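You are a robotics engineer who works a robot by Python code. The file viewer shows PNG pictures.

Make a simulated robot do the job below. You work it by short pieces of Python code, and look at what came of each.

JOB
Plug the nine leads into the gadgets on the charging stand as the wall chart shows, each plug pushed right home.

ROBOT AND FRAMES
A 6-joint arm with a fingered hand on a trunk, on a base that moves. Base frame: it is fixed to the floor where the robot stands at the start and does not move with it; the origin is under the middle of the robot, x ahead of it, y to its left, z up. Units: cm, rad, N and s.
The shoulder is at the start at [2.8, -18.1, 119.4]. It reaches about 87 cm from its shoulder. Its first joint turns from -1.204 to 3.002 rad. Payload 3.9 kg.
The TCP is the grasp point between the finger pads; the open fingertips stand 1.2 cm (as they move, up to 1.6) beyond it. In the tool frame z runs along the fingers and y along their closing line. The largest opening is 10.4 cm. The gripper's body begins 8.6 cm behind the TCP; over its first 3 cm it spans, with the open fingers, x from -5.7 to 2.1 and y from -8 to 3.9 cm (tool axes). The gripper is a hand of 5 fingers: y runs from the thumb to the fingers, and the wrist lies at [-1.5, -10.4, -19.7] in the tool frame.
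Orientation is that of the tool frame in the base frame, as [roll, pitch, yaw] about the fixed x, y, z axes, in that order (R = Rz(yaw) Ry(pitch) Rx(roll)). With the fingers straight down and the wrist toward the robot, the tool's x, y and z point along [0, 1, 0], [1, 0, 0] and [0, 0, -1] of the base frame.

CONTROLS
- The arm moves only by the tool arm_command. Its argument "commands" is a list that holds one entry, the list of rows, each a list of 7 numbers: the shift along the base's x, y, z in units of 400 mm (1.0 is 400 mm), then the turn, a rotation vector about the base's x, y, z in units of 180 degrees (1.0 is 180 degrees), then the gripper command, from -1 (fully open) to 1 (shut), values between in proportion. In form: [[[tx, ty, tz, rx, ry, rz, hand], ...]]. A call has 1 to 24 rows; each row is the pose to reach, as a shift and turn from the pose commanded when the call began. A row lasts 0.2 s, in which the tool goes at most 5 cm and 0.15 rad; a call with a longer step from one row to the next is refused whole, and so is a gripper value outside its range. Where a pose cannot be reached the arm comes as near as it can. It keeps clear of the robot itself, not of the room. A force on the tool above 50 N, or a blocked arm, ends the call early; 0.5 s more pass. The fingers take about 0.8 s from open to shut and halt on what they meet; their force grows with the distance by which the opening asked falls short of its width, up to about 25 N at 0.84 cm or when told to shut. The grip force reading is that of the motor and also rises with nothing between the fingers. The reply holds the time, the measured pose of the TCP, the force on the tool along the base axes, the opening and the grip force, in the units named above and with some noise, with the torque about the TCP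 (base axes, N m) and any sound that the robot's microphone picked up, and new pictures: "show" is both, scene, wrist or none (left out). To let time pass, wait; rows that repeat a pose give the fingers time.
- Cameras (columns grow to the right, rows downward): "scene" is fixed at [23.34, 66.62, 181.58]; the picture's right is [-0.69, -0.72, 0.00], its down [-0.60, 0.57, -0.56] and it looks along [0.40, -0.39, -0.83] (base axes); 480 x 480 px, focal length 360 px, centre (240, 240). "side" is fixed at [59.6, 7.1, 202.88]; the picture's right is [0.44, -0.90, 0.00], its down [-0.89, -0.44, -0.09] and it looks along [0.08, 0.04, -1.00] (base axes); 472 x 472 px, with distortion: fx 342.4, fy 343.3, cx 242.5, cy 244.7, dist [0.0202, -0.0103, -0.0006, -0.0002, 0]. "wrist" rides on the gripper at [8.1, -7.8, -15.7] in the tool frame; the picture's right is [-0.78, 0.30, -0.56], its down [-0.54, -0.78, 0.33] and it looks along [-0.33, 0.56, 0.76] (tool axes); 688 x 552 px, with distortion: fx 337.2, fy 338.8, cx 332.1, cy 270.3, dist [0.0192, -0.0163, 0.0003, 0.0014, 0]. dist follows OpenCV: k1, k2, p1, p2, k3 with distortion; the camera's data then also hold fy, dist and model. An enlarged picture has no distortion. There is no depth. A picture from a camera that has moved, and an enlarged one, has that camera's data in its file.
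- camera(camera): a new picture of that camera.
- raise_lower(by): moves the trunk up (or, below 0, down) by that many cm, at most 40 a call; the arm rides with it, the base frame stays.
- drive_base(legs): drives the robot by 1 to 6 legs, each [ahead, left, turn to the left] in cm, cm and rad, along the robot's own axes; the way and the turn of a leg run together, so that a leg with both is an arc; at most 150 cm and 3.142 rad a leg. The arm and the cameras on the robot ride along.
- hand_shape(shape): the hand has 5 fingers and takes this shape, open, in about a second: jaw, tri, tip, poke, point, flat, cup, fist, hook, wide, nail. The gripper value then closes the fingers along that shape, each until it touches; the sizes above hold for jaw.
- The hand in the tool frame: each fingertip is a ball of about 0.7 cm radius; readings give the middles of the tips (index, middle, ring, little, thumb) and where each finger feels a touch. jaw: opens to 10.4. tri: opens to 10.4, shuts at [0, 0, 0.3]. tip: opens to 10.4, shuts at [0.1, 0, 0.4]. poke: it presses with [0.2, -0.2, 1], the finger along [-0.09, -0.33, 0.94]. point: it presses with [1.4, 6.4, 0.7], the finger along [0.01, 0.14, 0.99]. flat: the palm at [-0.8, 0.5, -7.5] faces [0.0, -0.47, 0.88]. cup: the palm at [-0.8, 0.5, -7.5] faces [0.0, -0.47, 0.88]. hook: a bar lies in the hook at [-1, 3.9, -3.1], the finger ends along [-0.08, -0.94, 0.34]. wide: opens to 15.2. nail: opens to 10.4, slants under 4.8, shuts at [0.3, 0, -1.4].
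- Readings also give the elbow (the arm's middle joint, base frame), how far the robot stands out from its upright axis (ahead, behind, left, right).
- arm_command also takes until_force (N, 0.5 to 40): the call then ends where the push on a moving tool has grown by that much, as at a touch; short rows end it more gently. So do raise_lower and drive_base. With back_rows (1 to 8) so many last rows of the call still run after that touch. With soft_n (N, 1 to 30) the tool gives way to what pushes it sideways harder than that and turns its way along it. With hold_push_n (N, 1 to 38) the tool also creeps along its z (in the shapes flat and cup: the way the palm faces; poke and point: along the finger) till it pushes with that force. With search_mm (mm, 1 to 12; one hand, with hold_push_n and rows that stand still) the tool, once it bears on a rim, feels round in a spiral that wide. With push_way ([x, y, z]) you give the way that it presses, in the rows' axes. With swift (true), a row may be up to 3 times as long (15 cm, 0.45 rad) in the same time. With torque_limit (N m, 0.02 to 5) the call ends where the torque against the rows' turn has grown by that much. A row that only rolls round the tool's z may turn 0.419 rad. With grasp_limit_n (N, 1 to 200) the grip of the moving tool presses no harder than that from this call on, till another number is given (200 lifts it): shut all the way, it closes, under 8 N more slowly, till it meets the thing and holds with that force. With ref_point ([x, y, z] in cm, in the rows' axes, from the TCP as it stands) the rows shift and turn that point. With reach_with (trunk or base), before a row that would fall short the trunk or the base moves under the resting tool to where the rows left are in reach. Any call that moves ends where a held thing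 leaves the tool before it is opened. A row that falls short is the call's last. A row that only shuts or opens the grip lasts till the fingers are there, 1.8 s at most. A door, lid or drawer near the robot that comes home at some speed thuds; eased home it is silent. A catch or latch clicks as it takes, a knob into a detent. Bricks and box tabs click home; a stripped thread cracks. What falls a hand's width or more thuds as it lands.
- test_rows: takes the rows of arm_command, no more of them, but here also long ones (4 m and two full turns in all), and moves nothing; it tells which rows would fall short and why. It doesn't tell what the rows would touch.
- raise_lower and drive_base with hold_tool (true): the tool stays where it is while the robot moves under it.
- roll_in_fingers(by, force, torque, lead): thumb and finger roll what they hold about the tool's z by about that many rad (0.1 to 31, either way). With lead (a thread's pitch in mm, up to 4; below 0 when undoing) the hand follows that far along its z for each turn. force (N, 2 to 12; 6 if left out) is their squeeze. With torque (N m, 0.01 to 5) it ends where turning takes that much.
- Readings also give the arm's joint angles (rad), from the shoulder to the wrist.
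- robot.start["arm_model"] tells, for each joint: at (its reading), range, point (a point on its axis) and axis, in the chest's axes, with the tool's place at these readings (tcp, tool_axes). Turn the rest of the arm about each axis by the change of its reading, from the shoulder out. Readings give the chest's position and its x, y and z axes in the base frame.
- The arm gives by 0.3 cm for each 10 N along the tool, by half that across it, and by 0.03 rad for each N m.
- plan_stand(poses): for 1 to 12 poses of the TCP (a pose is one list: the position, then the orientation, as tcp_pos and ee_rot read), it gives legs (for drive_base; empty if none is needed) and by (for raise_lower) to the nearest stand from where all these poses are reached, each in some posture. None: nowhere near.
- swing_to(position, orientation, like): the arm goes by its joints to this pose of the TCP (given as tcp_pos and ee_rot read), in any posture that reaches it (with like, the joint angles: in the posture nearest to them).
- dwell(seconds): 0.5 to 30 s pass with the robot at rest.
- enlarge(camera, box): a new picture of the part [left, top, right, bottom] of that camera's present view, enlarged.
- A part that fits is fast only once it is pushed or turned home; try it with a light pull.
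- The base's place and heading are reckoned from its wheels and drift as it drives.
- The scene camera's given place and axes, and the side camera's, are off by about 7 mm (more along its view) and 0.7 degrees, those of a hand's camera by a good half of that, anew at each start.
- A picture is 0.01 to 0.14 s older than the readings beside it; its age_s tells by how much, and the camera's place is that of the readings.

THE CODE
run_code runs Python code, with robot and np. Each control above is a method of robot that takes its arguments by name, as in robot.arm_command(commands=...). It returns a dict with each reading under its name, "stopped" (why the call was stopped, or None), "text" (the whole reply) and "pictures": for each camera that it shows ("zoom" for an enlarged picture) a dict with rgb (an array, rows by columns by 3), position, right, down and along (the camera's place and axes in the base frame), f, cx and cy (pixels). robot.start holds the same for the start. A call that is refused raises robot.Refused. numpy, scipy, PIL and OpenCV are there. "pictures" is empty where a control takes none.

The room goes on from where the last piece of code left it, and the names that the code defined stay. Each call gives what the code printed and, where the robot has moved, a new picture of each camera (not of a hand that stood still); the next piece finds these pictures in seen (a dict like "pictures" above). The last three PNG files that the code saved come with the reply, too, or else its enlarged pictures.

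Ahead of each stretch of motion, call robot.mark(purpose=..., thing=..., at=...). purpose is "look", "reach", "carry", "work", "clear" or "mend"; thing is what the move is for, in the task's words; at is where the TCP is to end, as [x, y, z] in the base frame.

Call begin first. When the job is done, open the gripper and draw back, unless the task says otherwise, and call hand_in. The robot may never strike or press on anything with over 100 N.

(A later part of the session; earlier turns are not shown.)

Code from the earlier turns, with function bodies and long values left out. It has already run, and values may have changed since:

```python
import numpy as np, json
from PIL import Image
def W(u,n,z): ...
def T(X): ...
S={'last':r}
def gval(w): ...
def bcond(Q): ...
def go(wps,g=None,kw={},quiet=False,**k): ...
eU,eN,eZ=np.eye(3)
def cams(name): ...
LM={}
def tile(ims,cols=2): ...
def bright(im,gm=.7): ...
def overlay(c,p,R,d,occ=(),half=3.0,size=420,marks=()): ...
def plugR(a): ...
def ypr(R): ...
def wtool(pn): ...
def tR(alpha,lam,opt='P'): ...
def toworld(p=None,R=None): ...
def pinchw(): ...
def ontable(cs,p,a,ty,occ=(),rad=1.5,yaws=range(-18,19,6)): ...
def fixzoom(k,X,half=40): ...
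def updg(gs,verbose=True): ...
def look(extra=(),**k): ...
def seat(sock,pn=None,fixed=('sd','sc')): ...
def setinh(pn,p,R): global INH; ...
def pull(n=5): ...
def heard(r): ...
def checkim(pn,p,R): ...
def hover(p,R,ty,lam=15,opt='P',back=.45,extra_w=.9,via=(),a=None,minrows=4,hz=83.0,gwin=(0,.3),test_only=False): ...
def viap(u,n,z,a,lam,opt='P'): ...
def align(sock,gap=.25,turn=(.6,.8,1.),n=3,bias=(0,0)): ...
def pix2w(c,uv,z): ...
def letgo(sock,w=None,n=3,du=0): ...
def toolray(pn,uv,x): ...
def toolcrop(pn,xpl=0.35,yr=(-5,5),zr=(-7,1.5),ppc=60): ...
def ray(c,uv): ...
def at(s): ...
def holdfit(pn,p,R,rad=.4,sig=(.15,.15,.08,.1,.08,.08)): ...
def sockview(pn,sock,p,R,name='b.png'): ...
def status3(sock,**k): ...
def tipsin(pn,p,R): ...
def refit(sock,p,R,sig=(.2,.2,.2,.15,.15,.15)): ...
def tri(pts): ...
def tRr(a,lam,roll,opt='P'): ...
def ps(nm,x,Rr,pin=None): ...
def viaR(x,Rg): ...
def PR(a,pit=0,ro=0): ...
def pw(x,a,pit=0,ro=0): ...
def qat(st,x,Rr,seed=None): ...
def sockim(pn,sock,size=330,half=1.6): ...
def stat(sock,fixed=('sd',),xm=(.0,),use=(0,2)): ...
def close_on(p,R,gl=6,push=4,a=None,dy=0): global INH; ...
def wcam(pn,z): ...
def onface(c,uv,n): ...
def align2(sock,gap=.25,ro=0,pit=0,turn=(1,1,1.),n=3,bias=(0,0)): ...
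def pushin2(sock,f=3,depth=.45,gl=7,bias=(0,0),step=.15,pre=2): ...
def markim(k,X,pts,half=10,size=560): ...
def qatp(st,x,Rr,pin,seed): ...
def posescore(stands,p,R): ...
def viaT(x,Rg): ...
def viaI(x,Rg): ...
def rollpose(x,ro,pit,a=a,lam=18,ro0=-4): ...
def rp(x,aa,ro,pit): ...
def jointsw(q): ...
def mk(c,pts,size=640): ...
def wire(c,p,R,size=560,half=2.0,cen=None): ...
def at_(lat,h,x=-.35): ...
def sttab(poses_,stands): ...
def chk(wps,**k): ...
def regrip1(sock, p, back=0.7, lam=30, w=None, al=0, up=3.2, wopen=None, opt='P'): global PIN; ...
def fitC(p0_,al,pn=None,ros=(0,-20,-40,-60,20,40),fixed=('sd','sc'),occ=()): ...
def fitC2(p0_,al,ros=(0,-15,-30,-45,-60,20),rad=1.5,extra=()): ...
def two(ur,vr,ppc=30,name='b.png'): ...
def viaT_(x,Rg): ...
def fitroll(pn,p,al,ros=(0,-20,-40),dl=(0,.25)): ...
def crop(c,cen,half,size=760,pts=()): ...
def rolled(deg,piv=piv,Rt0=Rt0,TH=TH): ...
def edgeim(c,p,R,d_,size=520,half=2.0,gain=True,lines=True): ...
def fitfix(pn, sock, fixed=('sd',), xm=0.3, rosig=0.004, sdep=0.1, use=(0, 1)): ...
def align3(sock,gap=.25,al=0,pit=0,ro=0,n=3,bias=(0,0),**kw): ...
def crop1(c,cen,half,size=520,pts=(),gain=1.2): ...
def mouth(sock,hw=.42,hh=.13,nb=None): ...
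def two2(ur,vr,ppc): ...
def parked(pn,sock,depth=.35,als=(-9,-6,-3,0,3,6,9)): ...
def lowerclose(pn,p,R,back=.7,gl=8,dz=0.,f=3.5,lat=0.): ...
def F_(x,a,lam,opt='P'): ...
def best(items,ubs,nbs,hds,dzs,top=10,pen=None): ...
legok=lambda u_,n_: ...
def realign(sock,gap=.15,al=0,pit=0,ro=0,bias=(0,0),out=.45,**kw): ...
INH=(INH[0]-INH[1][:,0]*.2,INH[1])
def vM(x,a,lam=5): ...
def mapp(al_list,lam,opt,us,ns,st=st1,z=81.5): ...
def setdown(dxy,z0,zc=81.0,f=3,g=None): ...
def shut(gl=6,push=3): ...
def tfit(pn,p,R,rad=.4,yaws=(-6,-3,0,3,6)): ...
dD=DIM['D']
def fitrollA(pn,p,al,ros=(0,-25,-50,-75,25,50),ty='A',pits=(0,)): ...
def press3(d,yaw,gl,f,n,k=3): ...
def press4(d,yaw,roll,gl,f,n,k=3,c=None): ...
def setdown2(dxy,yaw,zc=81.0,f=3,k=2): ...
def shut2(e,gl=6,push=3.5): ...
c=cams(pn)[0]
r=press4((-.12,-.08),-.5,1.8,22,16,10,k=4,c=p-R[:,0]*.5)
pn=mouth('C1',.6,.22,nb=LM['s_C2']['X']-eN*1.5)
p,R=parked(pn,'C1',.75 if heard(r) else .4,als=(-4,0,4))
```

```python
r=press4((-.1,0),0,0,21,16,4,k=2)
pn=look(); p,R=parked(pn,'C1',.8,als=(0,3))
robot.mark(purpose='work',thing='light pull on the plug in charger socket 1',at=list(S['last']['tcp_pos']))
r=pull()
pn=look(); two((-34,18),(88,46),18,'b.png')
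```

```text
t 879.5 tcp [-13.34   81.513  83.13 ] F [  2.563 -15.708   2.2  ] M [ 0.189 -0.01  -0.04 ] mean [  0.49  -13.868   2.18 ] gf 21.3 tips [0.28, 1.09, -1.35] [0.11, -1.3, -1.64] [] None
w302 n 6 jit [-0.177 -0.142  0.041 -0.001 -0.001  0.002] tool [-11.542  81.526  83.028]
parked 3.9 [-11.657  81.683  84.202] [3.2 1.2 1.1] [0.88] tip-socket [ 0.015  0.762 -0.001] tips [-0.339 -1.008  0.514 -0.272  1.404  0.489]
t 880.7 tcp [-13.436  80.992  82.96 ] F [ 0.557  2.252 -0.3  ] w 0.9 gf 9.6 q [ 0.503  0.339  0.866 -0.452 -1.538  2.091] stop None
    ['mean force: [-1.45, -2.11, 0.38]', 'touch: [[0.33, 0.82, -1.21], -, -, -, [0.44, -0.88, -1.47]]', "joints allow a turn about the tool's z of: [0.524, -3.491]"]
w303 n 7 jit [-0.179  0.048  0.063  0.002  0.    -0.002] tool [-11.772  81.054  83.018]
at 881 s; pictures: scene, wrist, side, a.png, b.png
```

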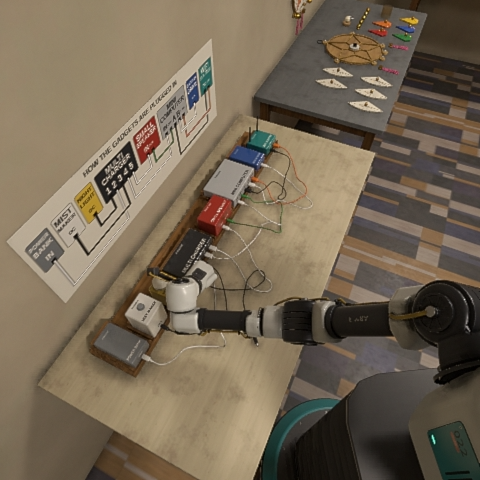

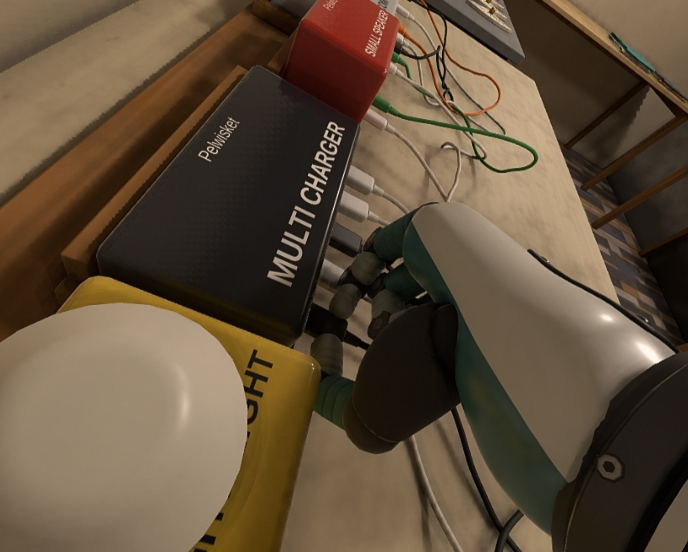

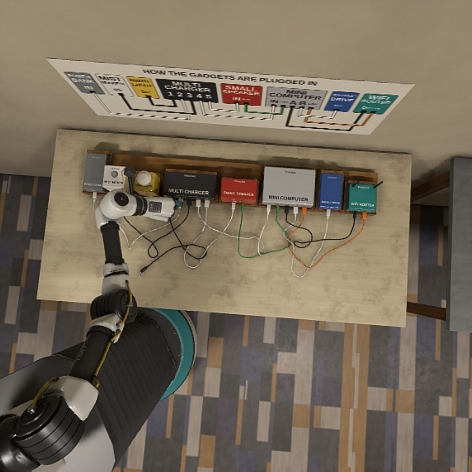

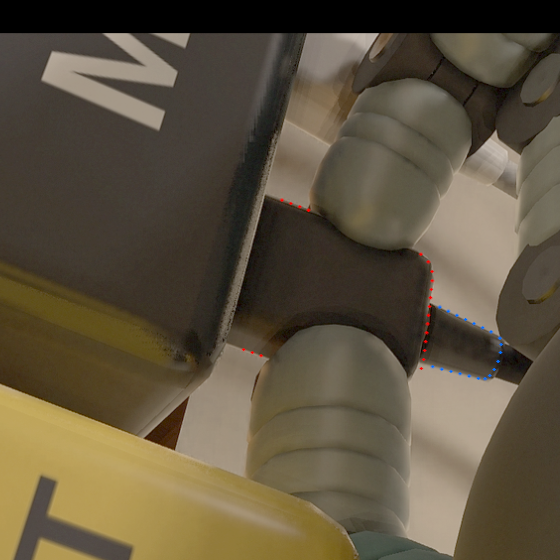

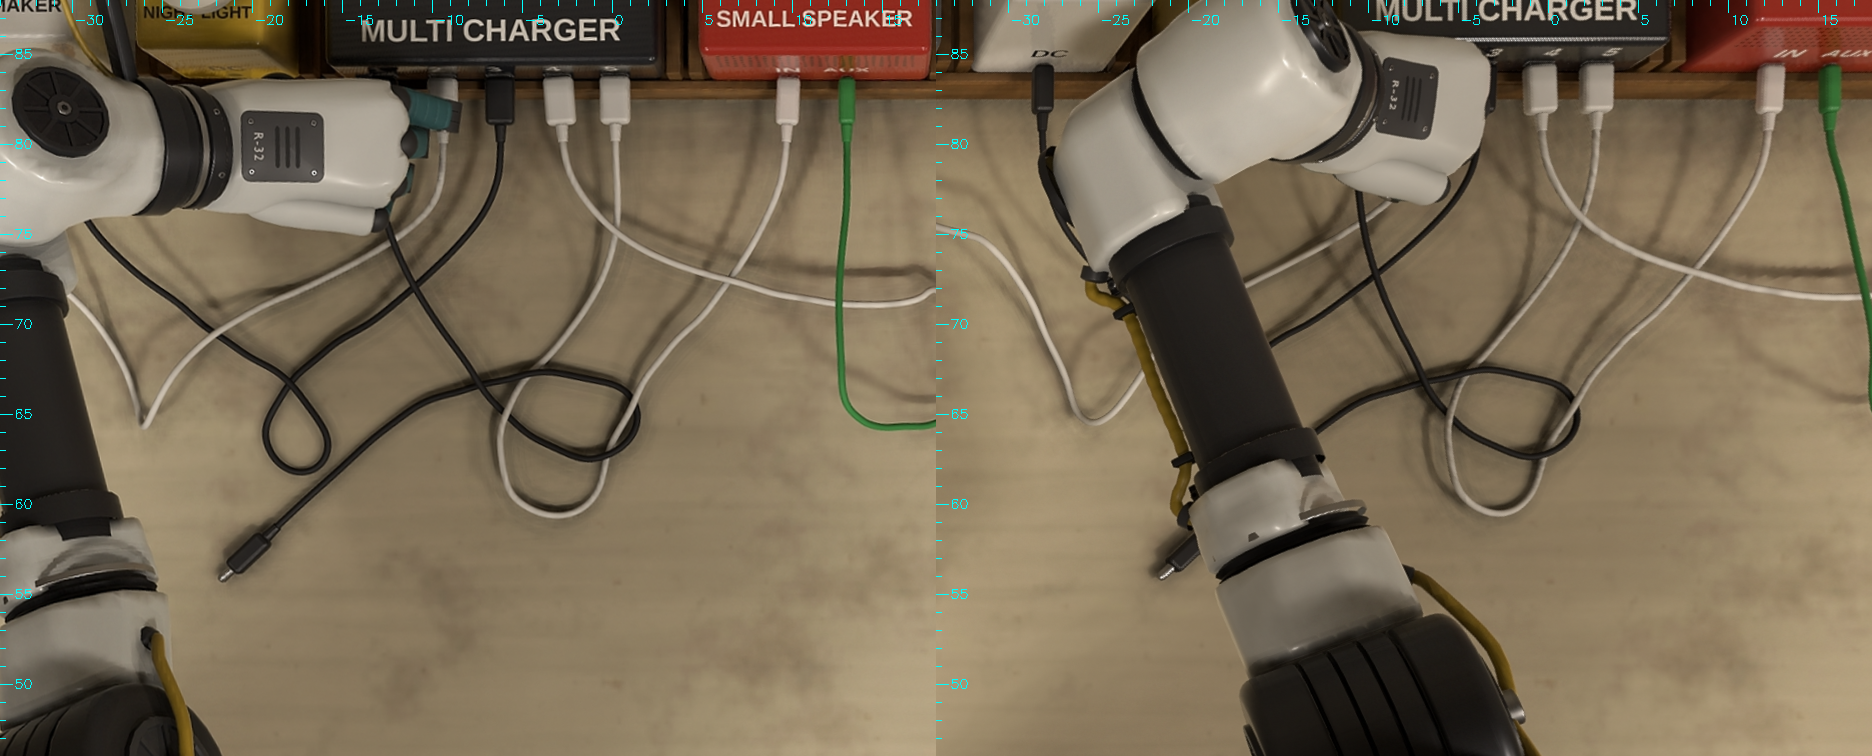

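```python
cs=[fixzoom('sd',[-20.2,57.4,81],25)]
pA,RA,_,inf=ontable(cs,(-20.2,57.4),135,'D'); print(pA,ypr(RA),inf['inl'])
Image.fromarray(tile([bright(overlay(c,pA,RA,dD,size=400,half=3)) for c in cs],1)).save('a.png')
aA=ypr(RA)[0]%360
x0=pinchw(); _,Rw=toworld(); xg=pA-RA[:,0]*.6; lam=20
wps=[viaR(x0+[0,-.6,2.0],Rw),viaR([-13.5,74,88.2],tR(25,16,'P')),viaR([-19.5,64.5,87],tR(92,lam,'P')),viaR([xg[0]-.3,xg[1]+.6,83.8],tR(aA-4,lam,'P')),viaR([xg[0],xg[1],82.45],tR(aA-1,lam,'P'))]
Q=chk(wps,vmax=3.5)
```

```text
[-20.105  57.279  80.779] [133.8  -0.   -2.6] [0.69]
rows 20 err 0.0001 margin 0.40 min|j6| 0.42 maxstep 0.29 end [-0.621  1.013  1.914  1.303 -0.5   -0.105]
cond [-0.25 -0.29 -0.36 -0.39 -0.39 -0.38 -0.36 -0.34 -0.32 -0.3  -0.28 -0.26 -0.24 -0.22 -0.2  -0.18 -0.16 -0.16 -0.16 -0.17 -0.18] q2min 0.34 body 0.48
every row is in reach
fingertips at the last pose, as now bent (base frame): [[46.2, 41.3, 82.1], [48.1, 38.9, 86.0], [49.6, 38.1, 86.0], [50.8, 37.5, 86.2], [45.1, 39.0, 82.4]]
at 881 s; pictures: scene, wrist, side, a.png
```

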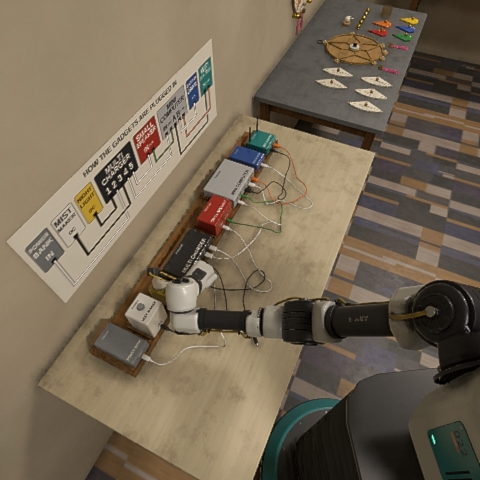

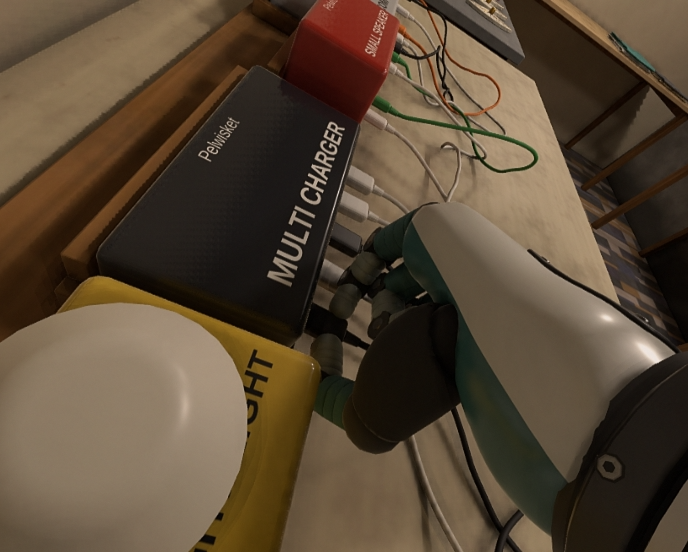

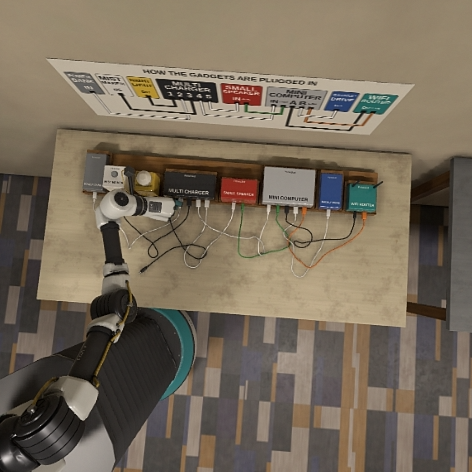

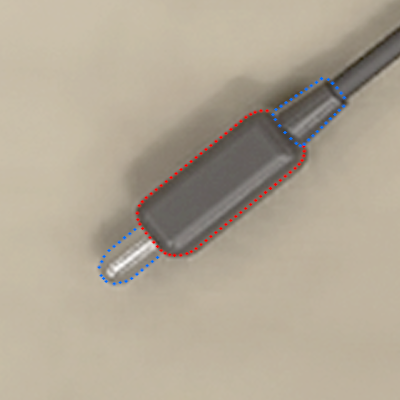

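```python
assert bcond(Q).max()<-.08 and Q[:,3].min()>.5
robot.mark(purpose='clear',thing='plug in charger socket 1',at=list(wps[0][0]))
letgo('C1',w=1.8,du=-.1)
robot.mark(purpose='reach',thing='last black lead barrel plug',at=list(wps[-1][0]))
r=go(wps,gval(2.0),gwin=(.3,.7),vmax=3.5)
S['ty']='D'
pn=look(); p,R=tfit(pn,pA,plugR(aA))
updg(['CH','NIGHT']); Image.fromarray(tile(seat('C1')+seat('C2'),4)).save('b.png')
```

```text
centre by [0.175 0.    0.   ]
t 887.4 tcp [-21.129  57.437  80.55 ] F [-1.    -0.361 -0.2  ] w 1.88 gf 0.0 q [-0.609  0.995  1.922  1.264 -0.518 -0.077] stop None
    ["joints allow a turn about the tool's z of: [2.094, -1.745]"]
w304 n 8 jit [-0.005 -0.077  0.032 -0.     0.003 -0.001] tool [-20.133  57.611  80.629]
tfit 2.85 [-20.154  57.269  80.774] [134.    0.1   1.2] [0.78] tips [-0.657 -1.894  1.339 -0.717  1.472  1.471]
CH shift [-0.082 -0.032] turn 0.20 deg 4
NIGHT shift [ 0.017 -0.014] turn 0.01 deg 2
C1 gap 0.06 off [-0.091  0.047] [-2.8 -3.3 -0.3] [0.61, 0.5]
C2 gap 0.07 off [ 0.044 -0.098] [ 1.2  3.6 -0.5] [0.68, 0.6]
at 887 s; pictures: scene, wrist, side, a.png, b.png
```

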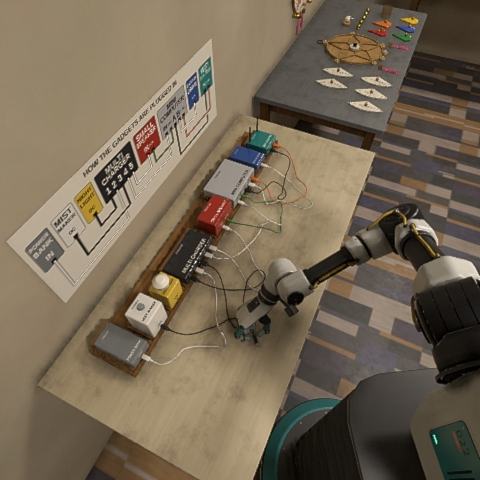

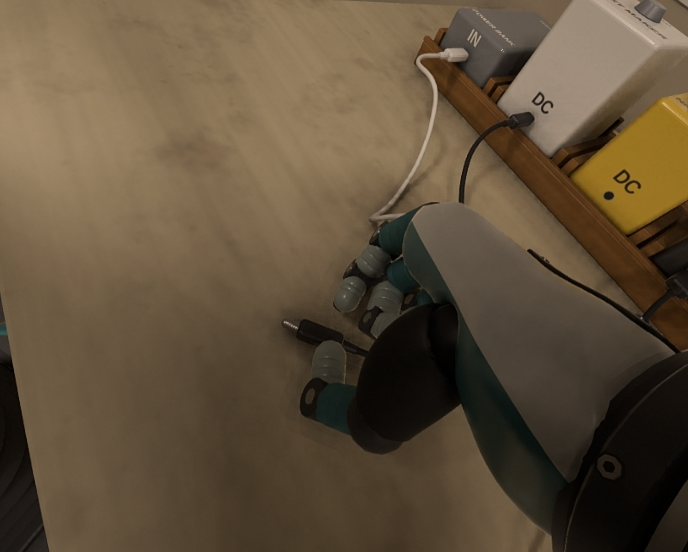

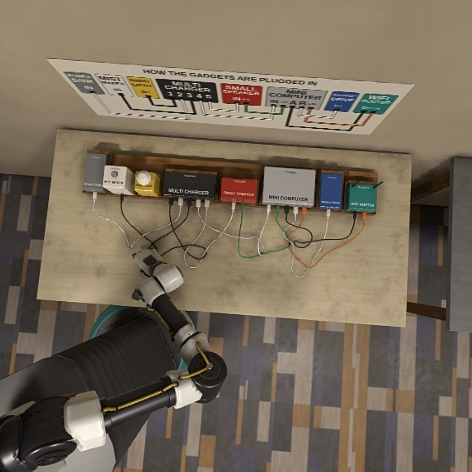

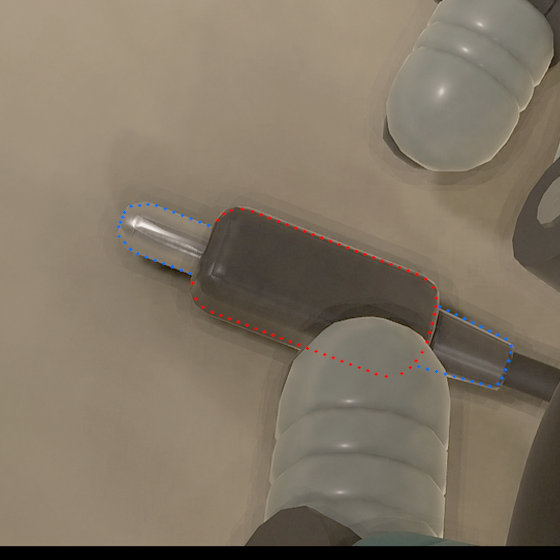

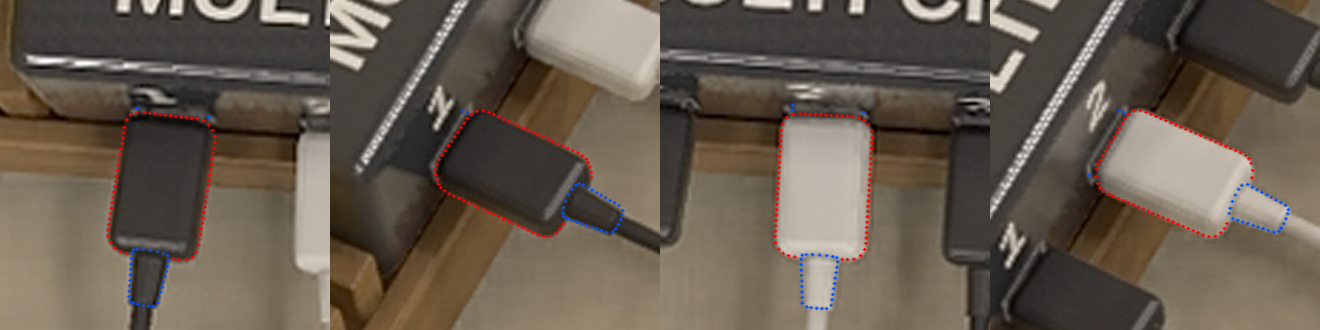

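```python
q=tipsin(pn,p,R).reshape(2,3).mean(0); e=R@(np.array([-.72,-.05,0])-q*[1,1,0]); print(e,pinchw())
r=setdown2(e,-1)
r=shut(6,3.5)
pn=look(); p,R=tfit(pn,p,R); setinh(pn,p,R); print(INH[0],INH[1])
```

```text
[ 0.135 -0.093  0.003] [-19.87   57.648  82.337]
t 889.7 tcp [-20.821  57.456  79.36 ] F [0.048 0.947 0.6  ] w 1.9 gf 0.1 q [-0.583  0.944  1.883  1.272 -0.541 -0.129] stop stopped in row 9: the force on the tool changed by as much as was asked; the commanded pose now lies on the row's line, as far along as the tool got
    ['touch: [[-0.26, 1.77, -0.78], -, -, -, -]', "joints allow a turn about the tool's z of: [2.094, -1.745]", "stopped in row 9: the force on the tool changed by as much as was asked; the commanded pose now lies on the row's line, as far along as the tool got"]
pinch at [-19.559  57.656  81.147]
t 891.2 tcp [-20.837  57.441  79.3  ] F [-0.352 -0.077  2.6  ] w 0.85 gf 6.1 q [-0.581  0.941  1.88   1.274 -0.545 -0.134] stop None
    ['mean force: [-0.04, 0.08, 2.77]', 'touch: [[-0.02, 0.7, -1.17], -, -, -, [0.25, -0.7, -1.56]]', "joints allow a turn about the tool's z of: [2.094, -1.745]"]
[[0.42, 1.03, -1.4], [-0.95, -0.36, -5.09], [-2.48, -0.73, -5.8], [-3.6, -0.82, -6.43], [0.35, -1.3, -1.6]]
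w305 n 6 jit [-0.107 -0.064  0.101  0.     0.002  0.   ] tool [-19.869  57.612  79.264]
tfit 2.85 [-20.01   57.246  80.773] [135.5   0.1   1. ] [0.67] tips [-0.609 -1.155  0.149 -0.61   1.182  0.264]
[ 0.846 -0.171 -1.298] [[ 0.938 -0.046  0.343]
 [-0.057 -0.998  0.021]
 [ 0.341 -0.039 -0.939]]
at 891 s; pictures: scene, wrist, side, a.png
```

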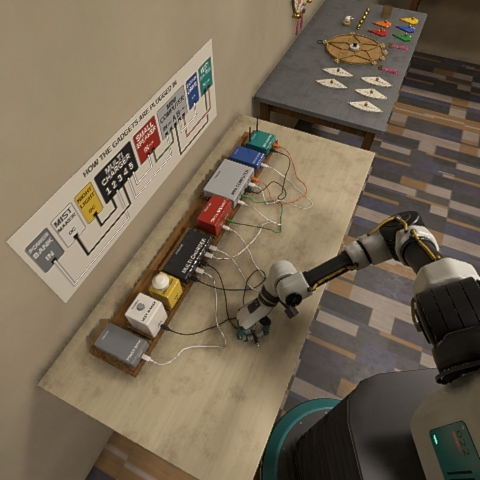

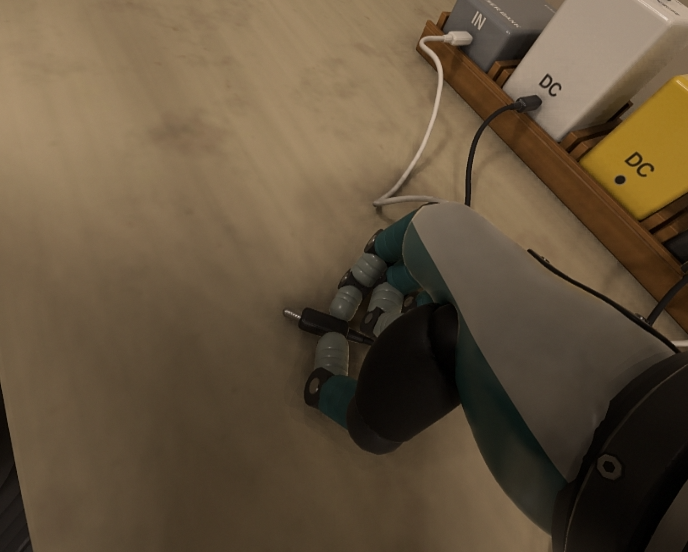

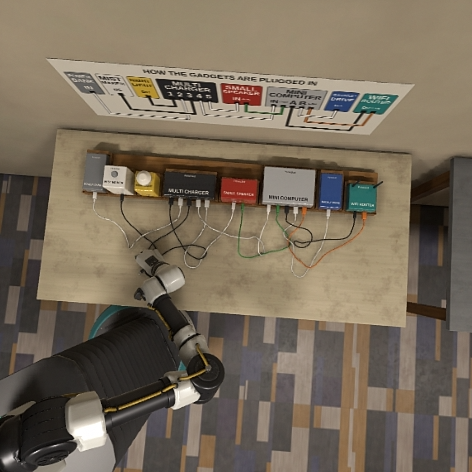

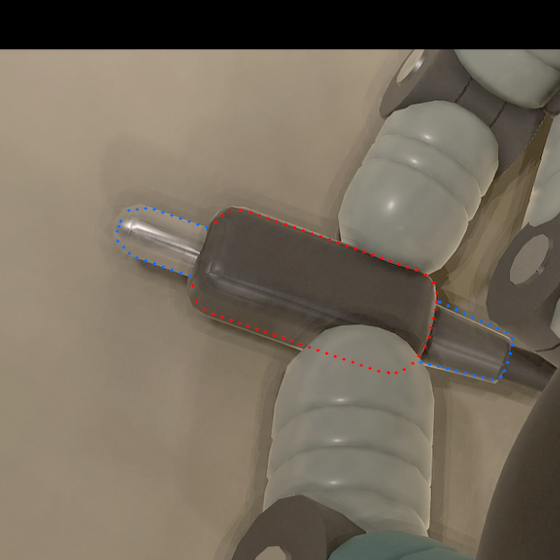

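```python
X=LM['s_NIGHT']['X']; print(X); LtD=dD['L']/2+dD['ml']
w1=[pw([p[0]-.1,p[1]+.05,81.7],135),pw([-21.3,59.5,85],118),pw([-24,66.5,87],90),pw([-25.5,74,87],62)]
w2=[pw([-22.8,77.2,86.3],28),pw([X[0]-.05,X[1]-LtD-1.2,X[2]+.25],0)]
Q=chk(w1+w2,vmax=2.2,wmax=.11)
assert bcond(Q).max()<-.08 and Q[:,3].min()>.5
robot.mark(purpose='carry',thing='last black lead barrel plug to the night light',at=list(w2[-1][0]))
r=go(w1,1.0,vmax=2.2,wmax=.11,kw=dict(grasp_limit_n=8))
pn=look(); two((-34,18),(88,46),18,'b.png')
p,R=fitfix(pn,'NIGHT',fixed=('sc',),xm=-5,rosig=.05)
```

```text
[-19.75   83.03   84.251]
rows 22 err 0.0001 margin 0.47 min|j6| 0.41 maxstep 0.34 end [ 0.426  0.207  1.027 -0.546 -1.535  2.23 ]
cond [-0.2  -0.18 -0.17 -0.18 -0.19 -0.22 -0.26 -0.3  -0.34 -0.38 -0.41 -0.42 -0.43 -0.43 -0.43 -0.44 -0.44 -0.43 -0.42 -0.41 -0.38 -0.35 -0.33] q2min 0.21 body 0.29
every row is in reach
fingertips at the last pose, as now bent (base frame): [[66.2, 47.5, 84.4], [63.4, 48.1, 87.4], [61.6, 47.8, 87.6], [60.4, 47.5, 87.8], [65.3, 49.6, 84.6]]
t 894.5 tcp [-26.634  73.638  85.4  ] F [ 0.239  0.336 -0.3  ] w 0.64 gf 3.4 q [-0.03   0.316  1.731 -0.19  -1.143  1.333] stop None
    ['touch: [[0.33, 0.4, -1.28], -, -, -, [0.22, -0.73, -1.58]]', "joints allow a turn about the tool's z of: [1.571, -3.491]"]
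w306 n 24 jit [ 0.04  -0.128 -0.018 -0.002  0.     0.001] tool [-25.257  74.043  85.408]
plug [-25.761  74.023  86.967] [62.5 -0.   2.6] [0.69, 0.45] inhand [ 0.928 -0.254 -1.326] tips [-0.655 -1.095  0.108 -0.665  1.119  0.166] tip-socket [-7.967 -7.988  2.716]
at 894 s; pictures: scene, wrist, side, b.png, a.png
```

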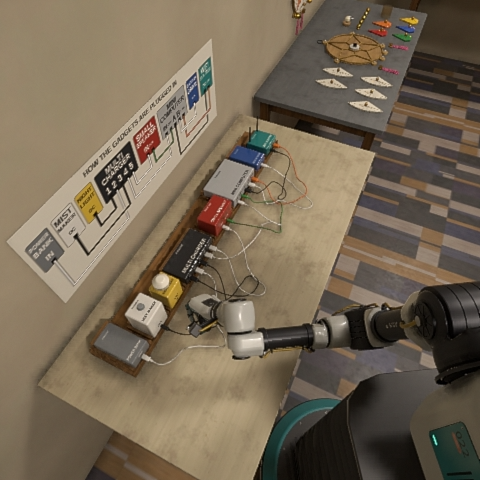

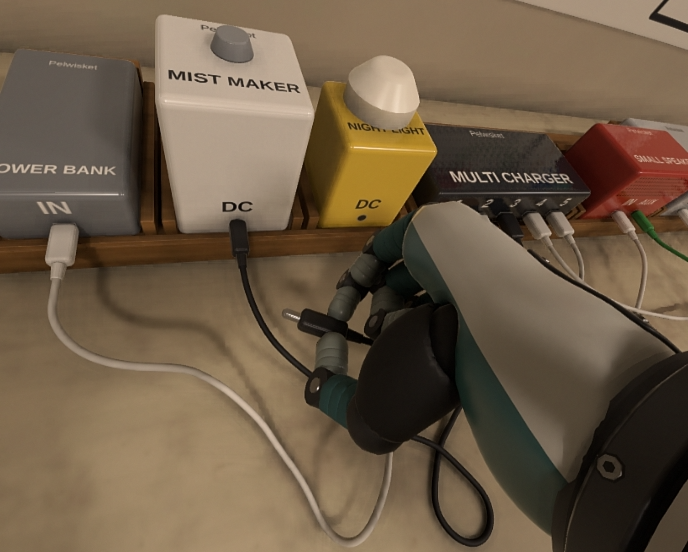

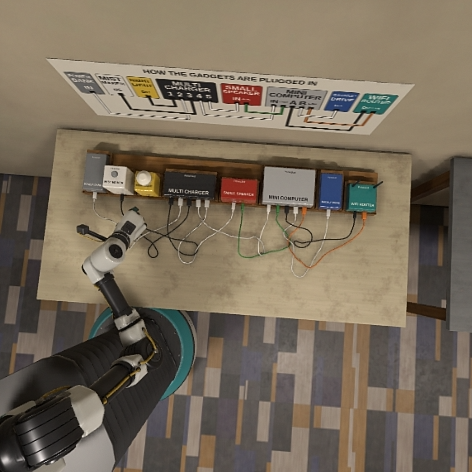

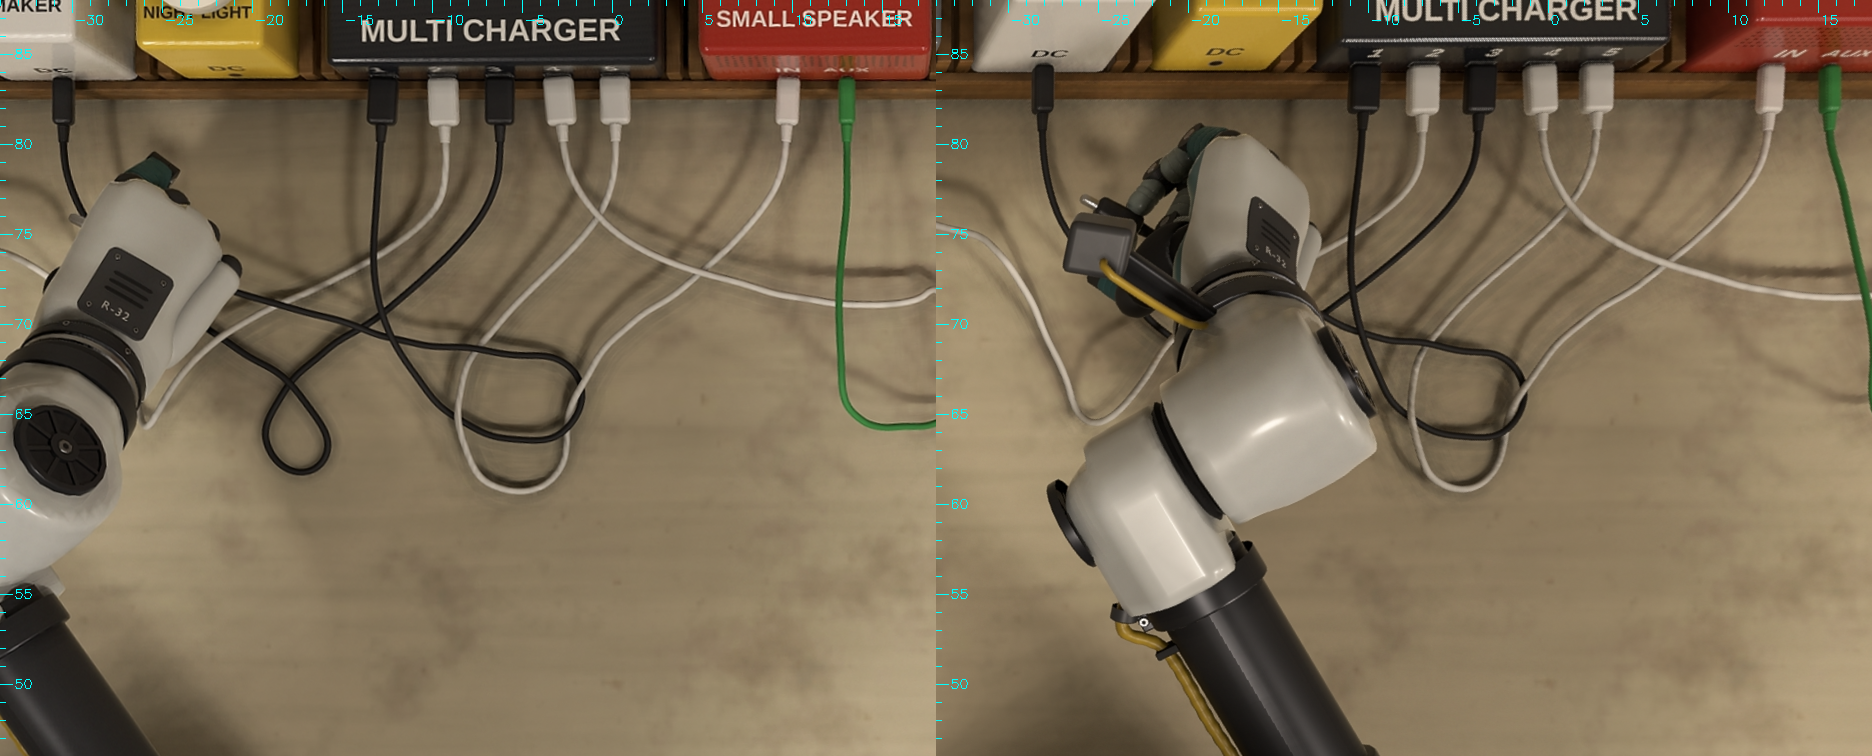

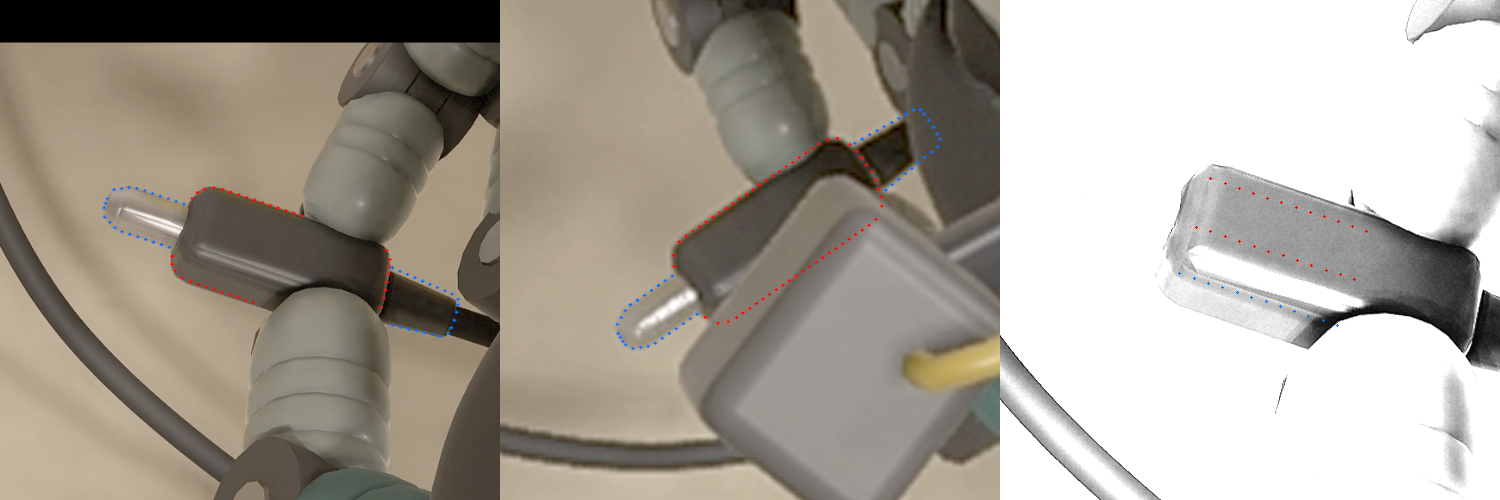

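```python
pn0=look(extra=[X]); si=sockim(pn0,'NIGHT',size=400,half=.8)
w2=[pw([-22.8,77.2,86.3],28),pw([X[0]-.05,X[1]-LtD-1.0,X[2]+.2],0)]
Q=chk(w2,vmax=2.2,wmax=.11)
assert bcond(Q).max()<-.08 and Q[:,3].min()>.5
r=go(w2,1.0,vmax=2.2,wmax=.11)
updg(['NIGHT'])
pn=mouth('NIGHT',.27,.27)
p,R=fitfix(pn,'NIGHT',rosig=.06); print(ypr(wtool(pn)[1]@tR(0,0).T@plugR(0)))
Image.fromarray(si).save('c.png')
```

```text
w307 n 24 jit [ 0.04  -0.128 -0.018 -0.002  0.     0.001] tool [-25.257  74.042  85.408]
rows 10 err 0.0000 margin 0.47 min|j6| 1.13 maxstep 0.11 end [ 0.443  0.198  0.977 -0.592 -1.533  2.248]
cond [-0.43 -0.43 -0.43 -0.43 -0.43 -0.43 -0.42 -0.4  -0.37 -0.34 -0.32] q2min 0.20 body 0.27
every row is in reach
fingertips at the last pose, as now bent (base frame): [[66.3, 47.4, 84.4], [63.4, 47.9, 87.8], [61.6, 47.6, 87.9], [60.4, 47.2, 88.0], [65.4, 49.5, 84.5]]
t 897.4 tcp [-20.955  79.193  82.84 ] F [ 1.011  1.215 -0.2  ] w 0.64 gf 3.9 q [ 0.436  0.199  0.998 -0.59  -1.541  2.238] stop None
    ['touch: [[0.31, 0.42, -1.33], -, -, -, [0.34, -0.74, -1.34]]', "joints allow a turn about the tool's z of: [0.873, -4.887]"]
NIGHT shift [ 0.017 -0.014] turn 0.01 deg 2
plug [-19.537  79.953  84.345] [-0.1 -1.7  5.3] [0.85, 0.6] inhand [ 0.943 -0.307 -1.359] tips [-0.655 -1.147  0.159 -0.684  1.064  0.022] tip-socket [ 0.218 -0.873  0.029]
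[-2.5 19.9 -3.5]
at 897 s; pictures: scene, wrist, side, b.png, a.png, c.png
```

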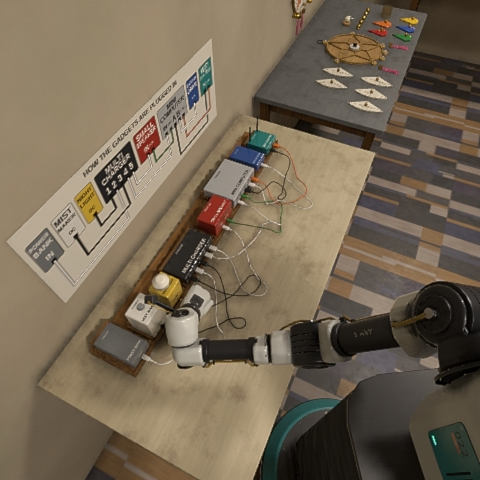

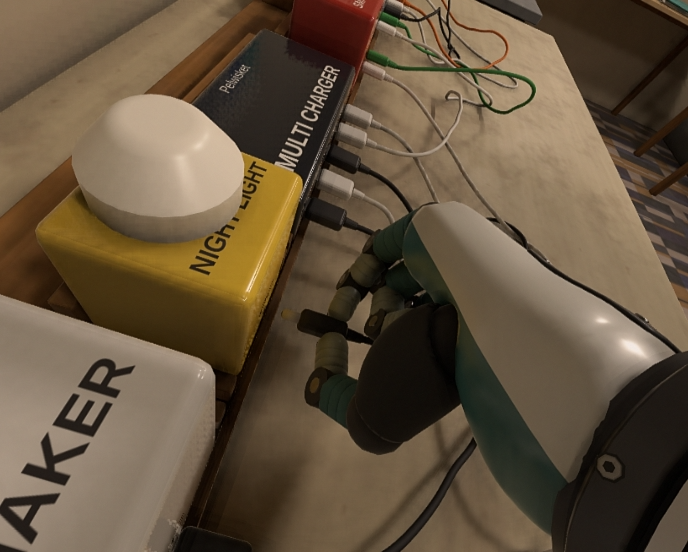

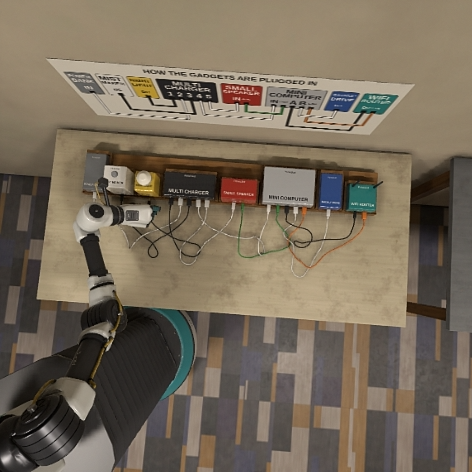

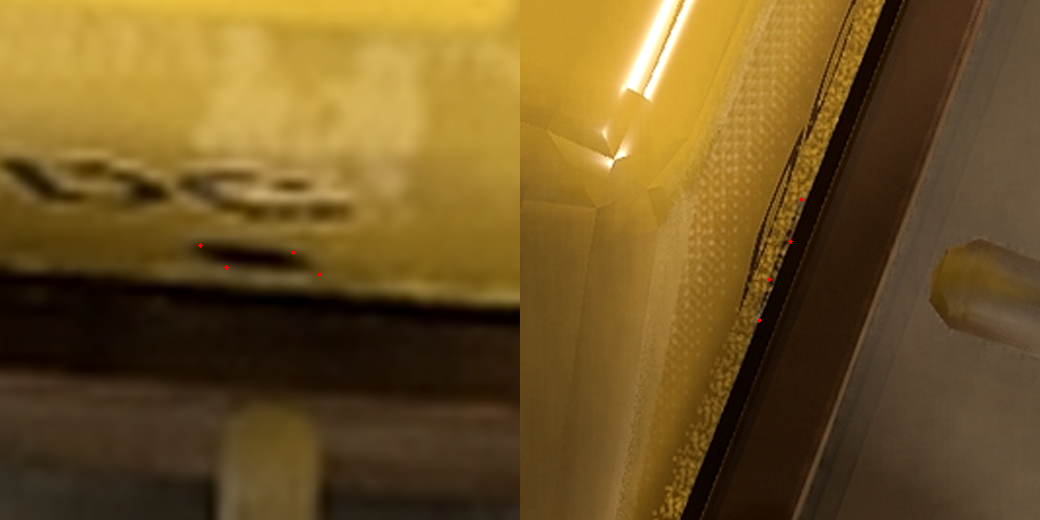

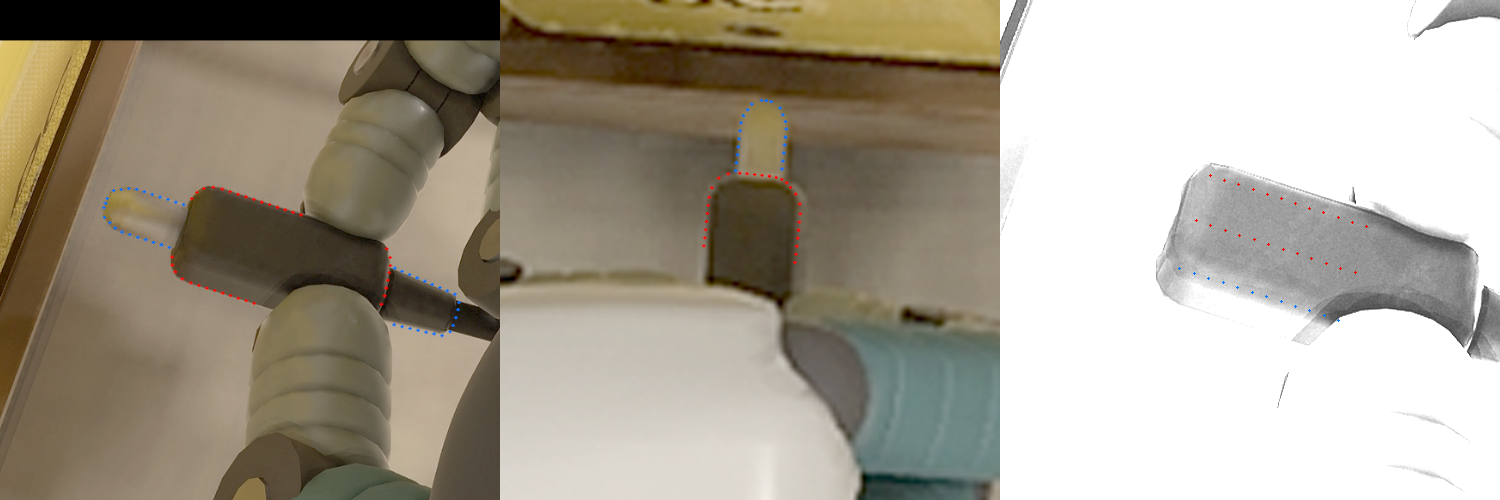

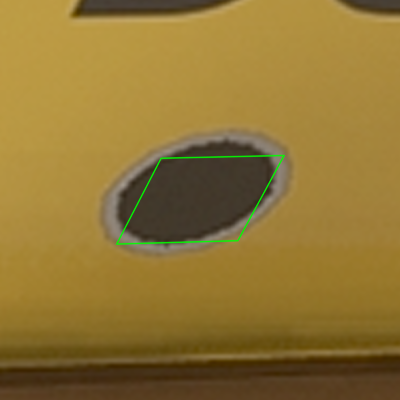

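```python
r=align3('NIGHT',gap=.17,al=0,pit=.5,ro=6,n=4,bias=(-.03,.1))
pn=mouth('NIGHT',.27,.27)
p,R=fitfix(pn,'NIGHT',rosig=.03)
```

```text
t 898.3 tcp [-21.076  79.874  82.76 ] F [-0.409  0.052 -0.2  ] w 0.64 gf 3.4 q [ 0.445  0.199  0.983 -0.59  -1.52   2.253] stop None
    ['touch: [[0.31, 0.43, -1.32], -, -, -, [0.26, -0.74, -1.41]]', "joints allow a turn about the tool's z of: [0.873, -4.887]"]
plug [-19.705  80.488  84.338] [ 0.4 -0.5  7. ] [0.83, 0.64] inhand [ 0.924 -0.3   -1.336] tips [-0.654 -1.126  0.212 -0.666  1.081  0.029] tip-socket [ 0.03  -0.336  0.07 ]
at 899 s; pictures: scene, wrist, side, b.png, a.png
```

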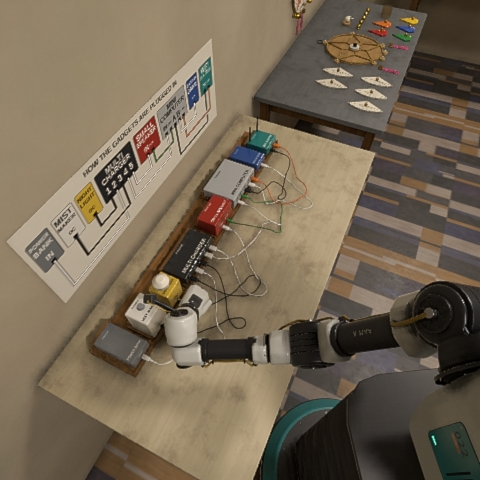

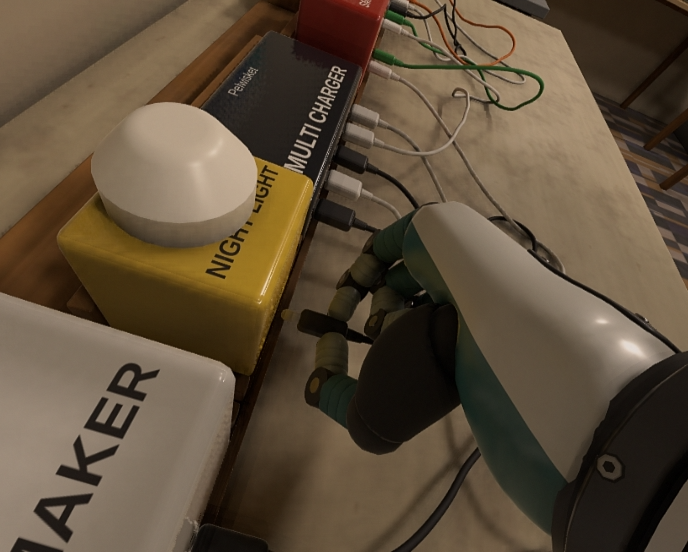

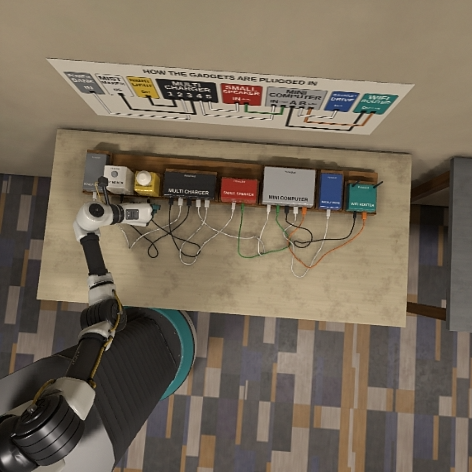

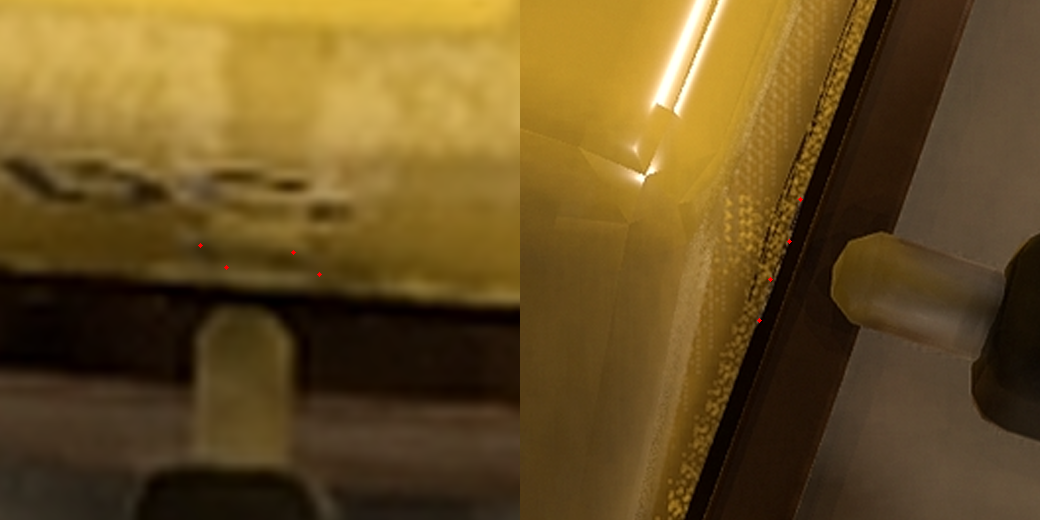

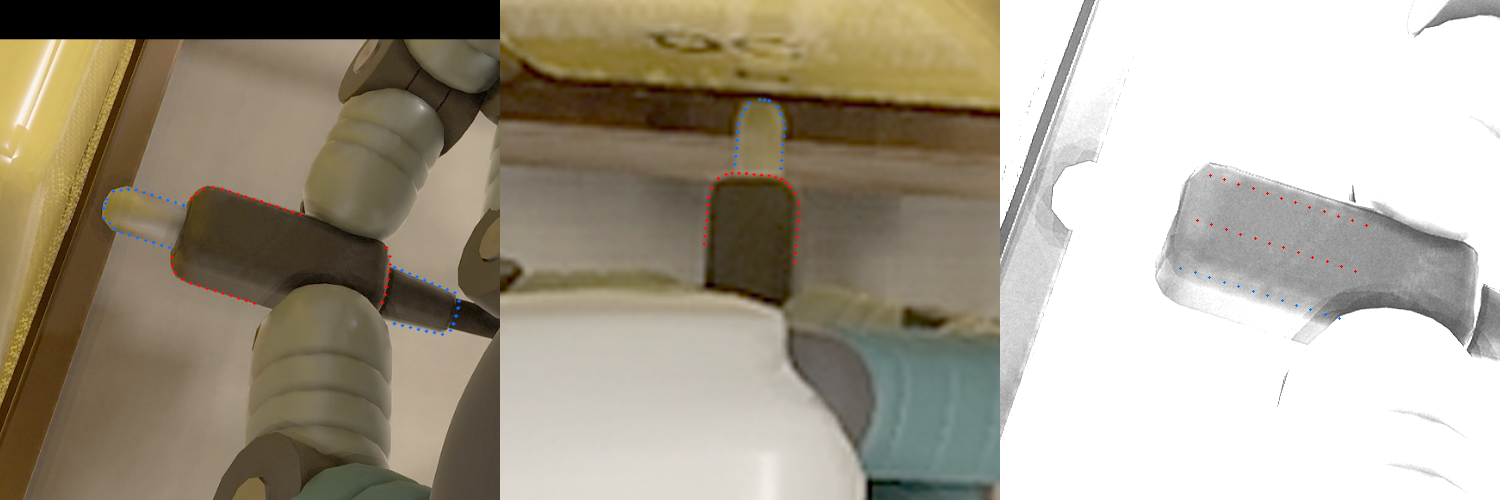

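```python
robot.mark(purpose='work',thing='last black lead barrel plug into the night light DC socket',at=list(W(*(T(S['last']['tcp_pos'])+[0,1.4,0]))))
r=pushin2('NIGHT',f=4,depth=.6,gl=9,bias=(-.01,.09),step=.12)
updg(['NIGHT'])
pn=mouth('NIGHT',.27,.27)
p,R=fitfix(pn,'NIGHT',rosig=.03); print(T(r['moment']))
```

```text
t 900.9 tcp [-21.257  80.62   83.08 ] F [ 0.729 -0.607 -0.1  ] w 0.64 gf 9.5 q [ 0.478  0.201  0.939 -0.592 -1.506  2.255] stop stopped in row 9: the force on the tool changed by as much as was asked; the commanded pose now lies on the row's line, as far along as the tool got
    ['touch: [[0.2, 0.36, -1.18], -, -, -, [0.22, -0.69, -1.39]]', "joints allow a turn about the tool's z of: [0.873, -4.887]", "stopped in row 9: the force on the tool changed by as much as was asked; the commanded pose now lies on the row's line, as far along as the tool got"]
tip-socket [-0.132  0.414  0.39 ]
NIGHT shift [0.009 0.085] turn 0.01 deg 2
plug [-19.906  81.241  84.652] [2.3 1.2 7.1] [0.87, 0.26] inhand [ 0.869 -0.306 -1.408] tips [-0.662 -1.09   0.172 -0.554  0.929 -0.124] tip-socket [-0.237  0.315  0.447]
[ 0.017  0.015 -0.01 ]
at 901 s; pictures: scene, wrist, side, b.png, a.png
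```

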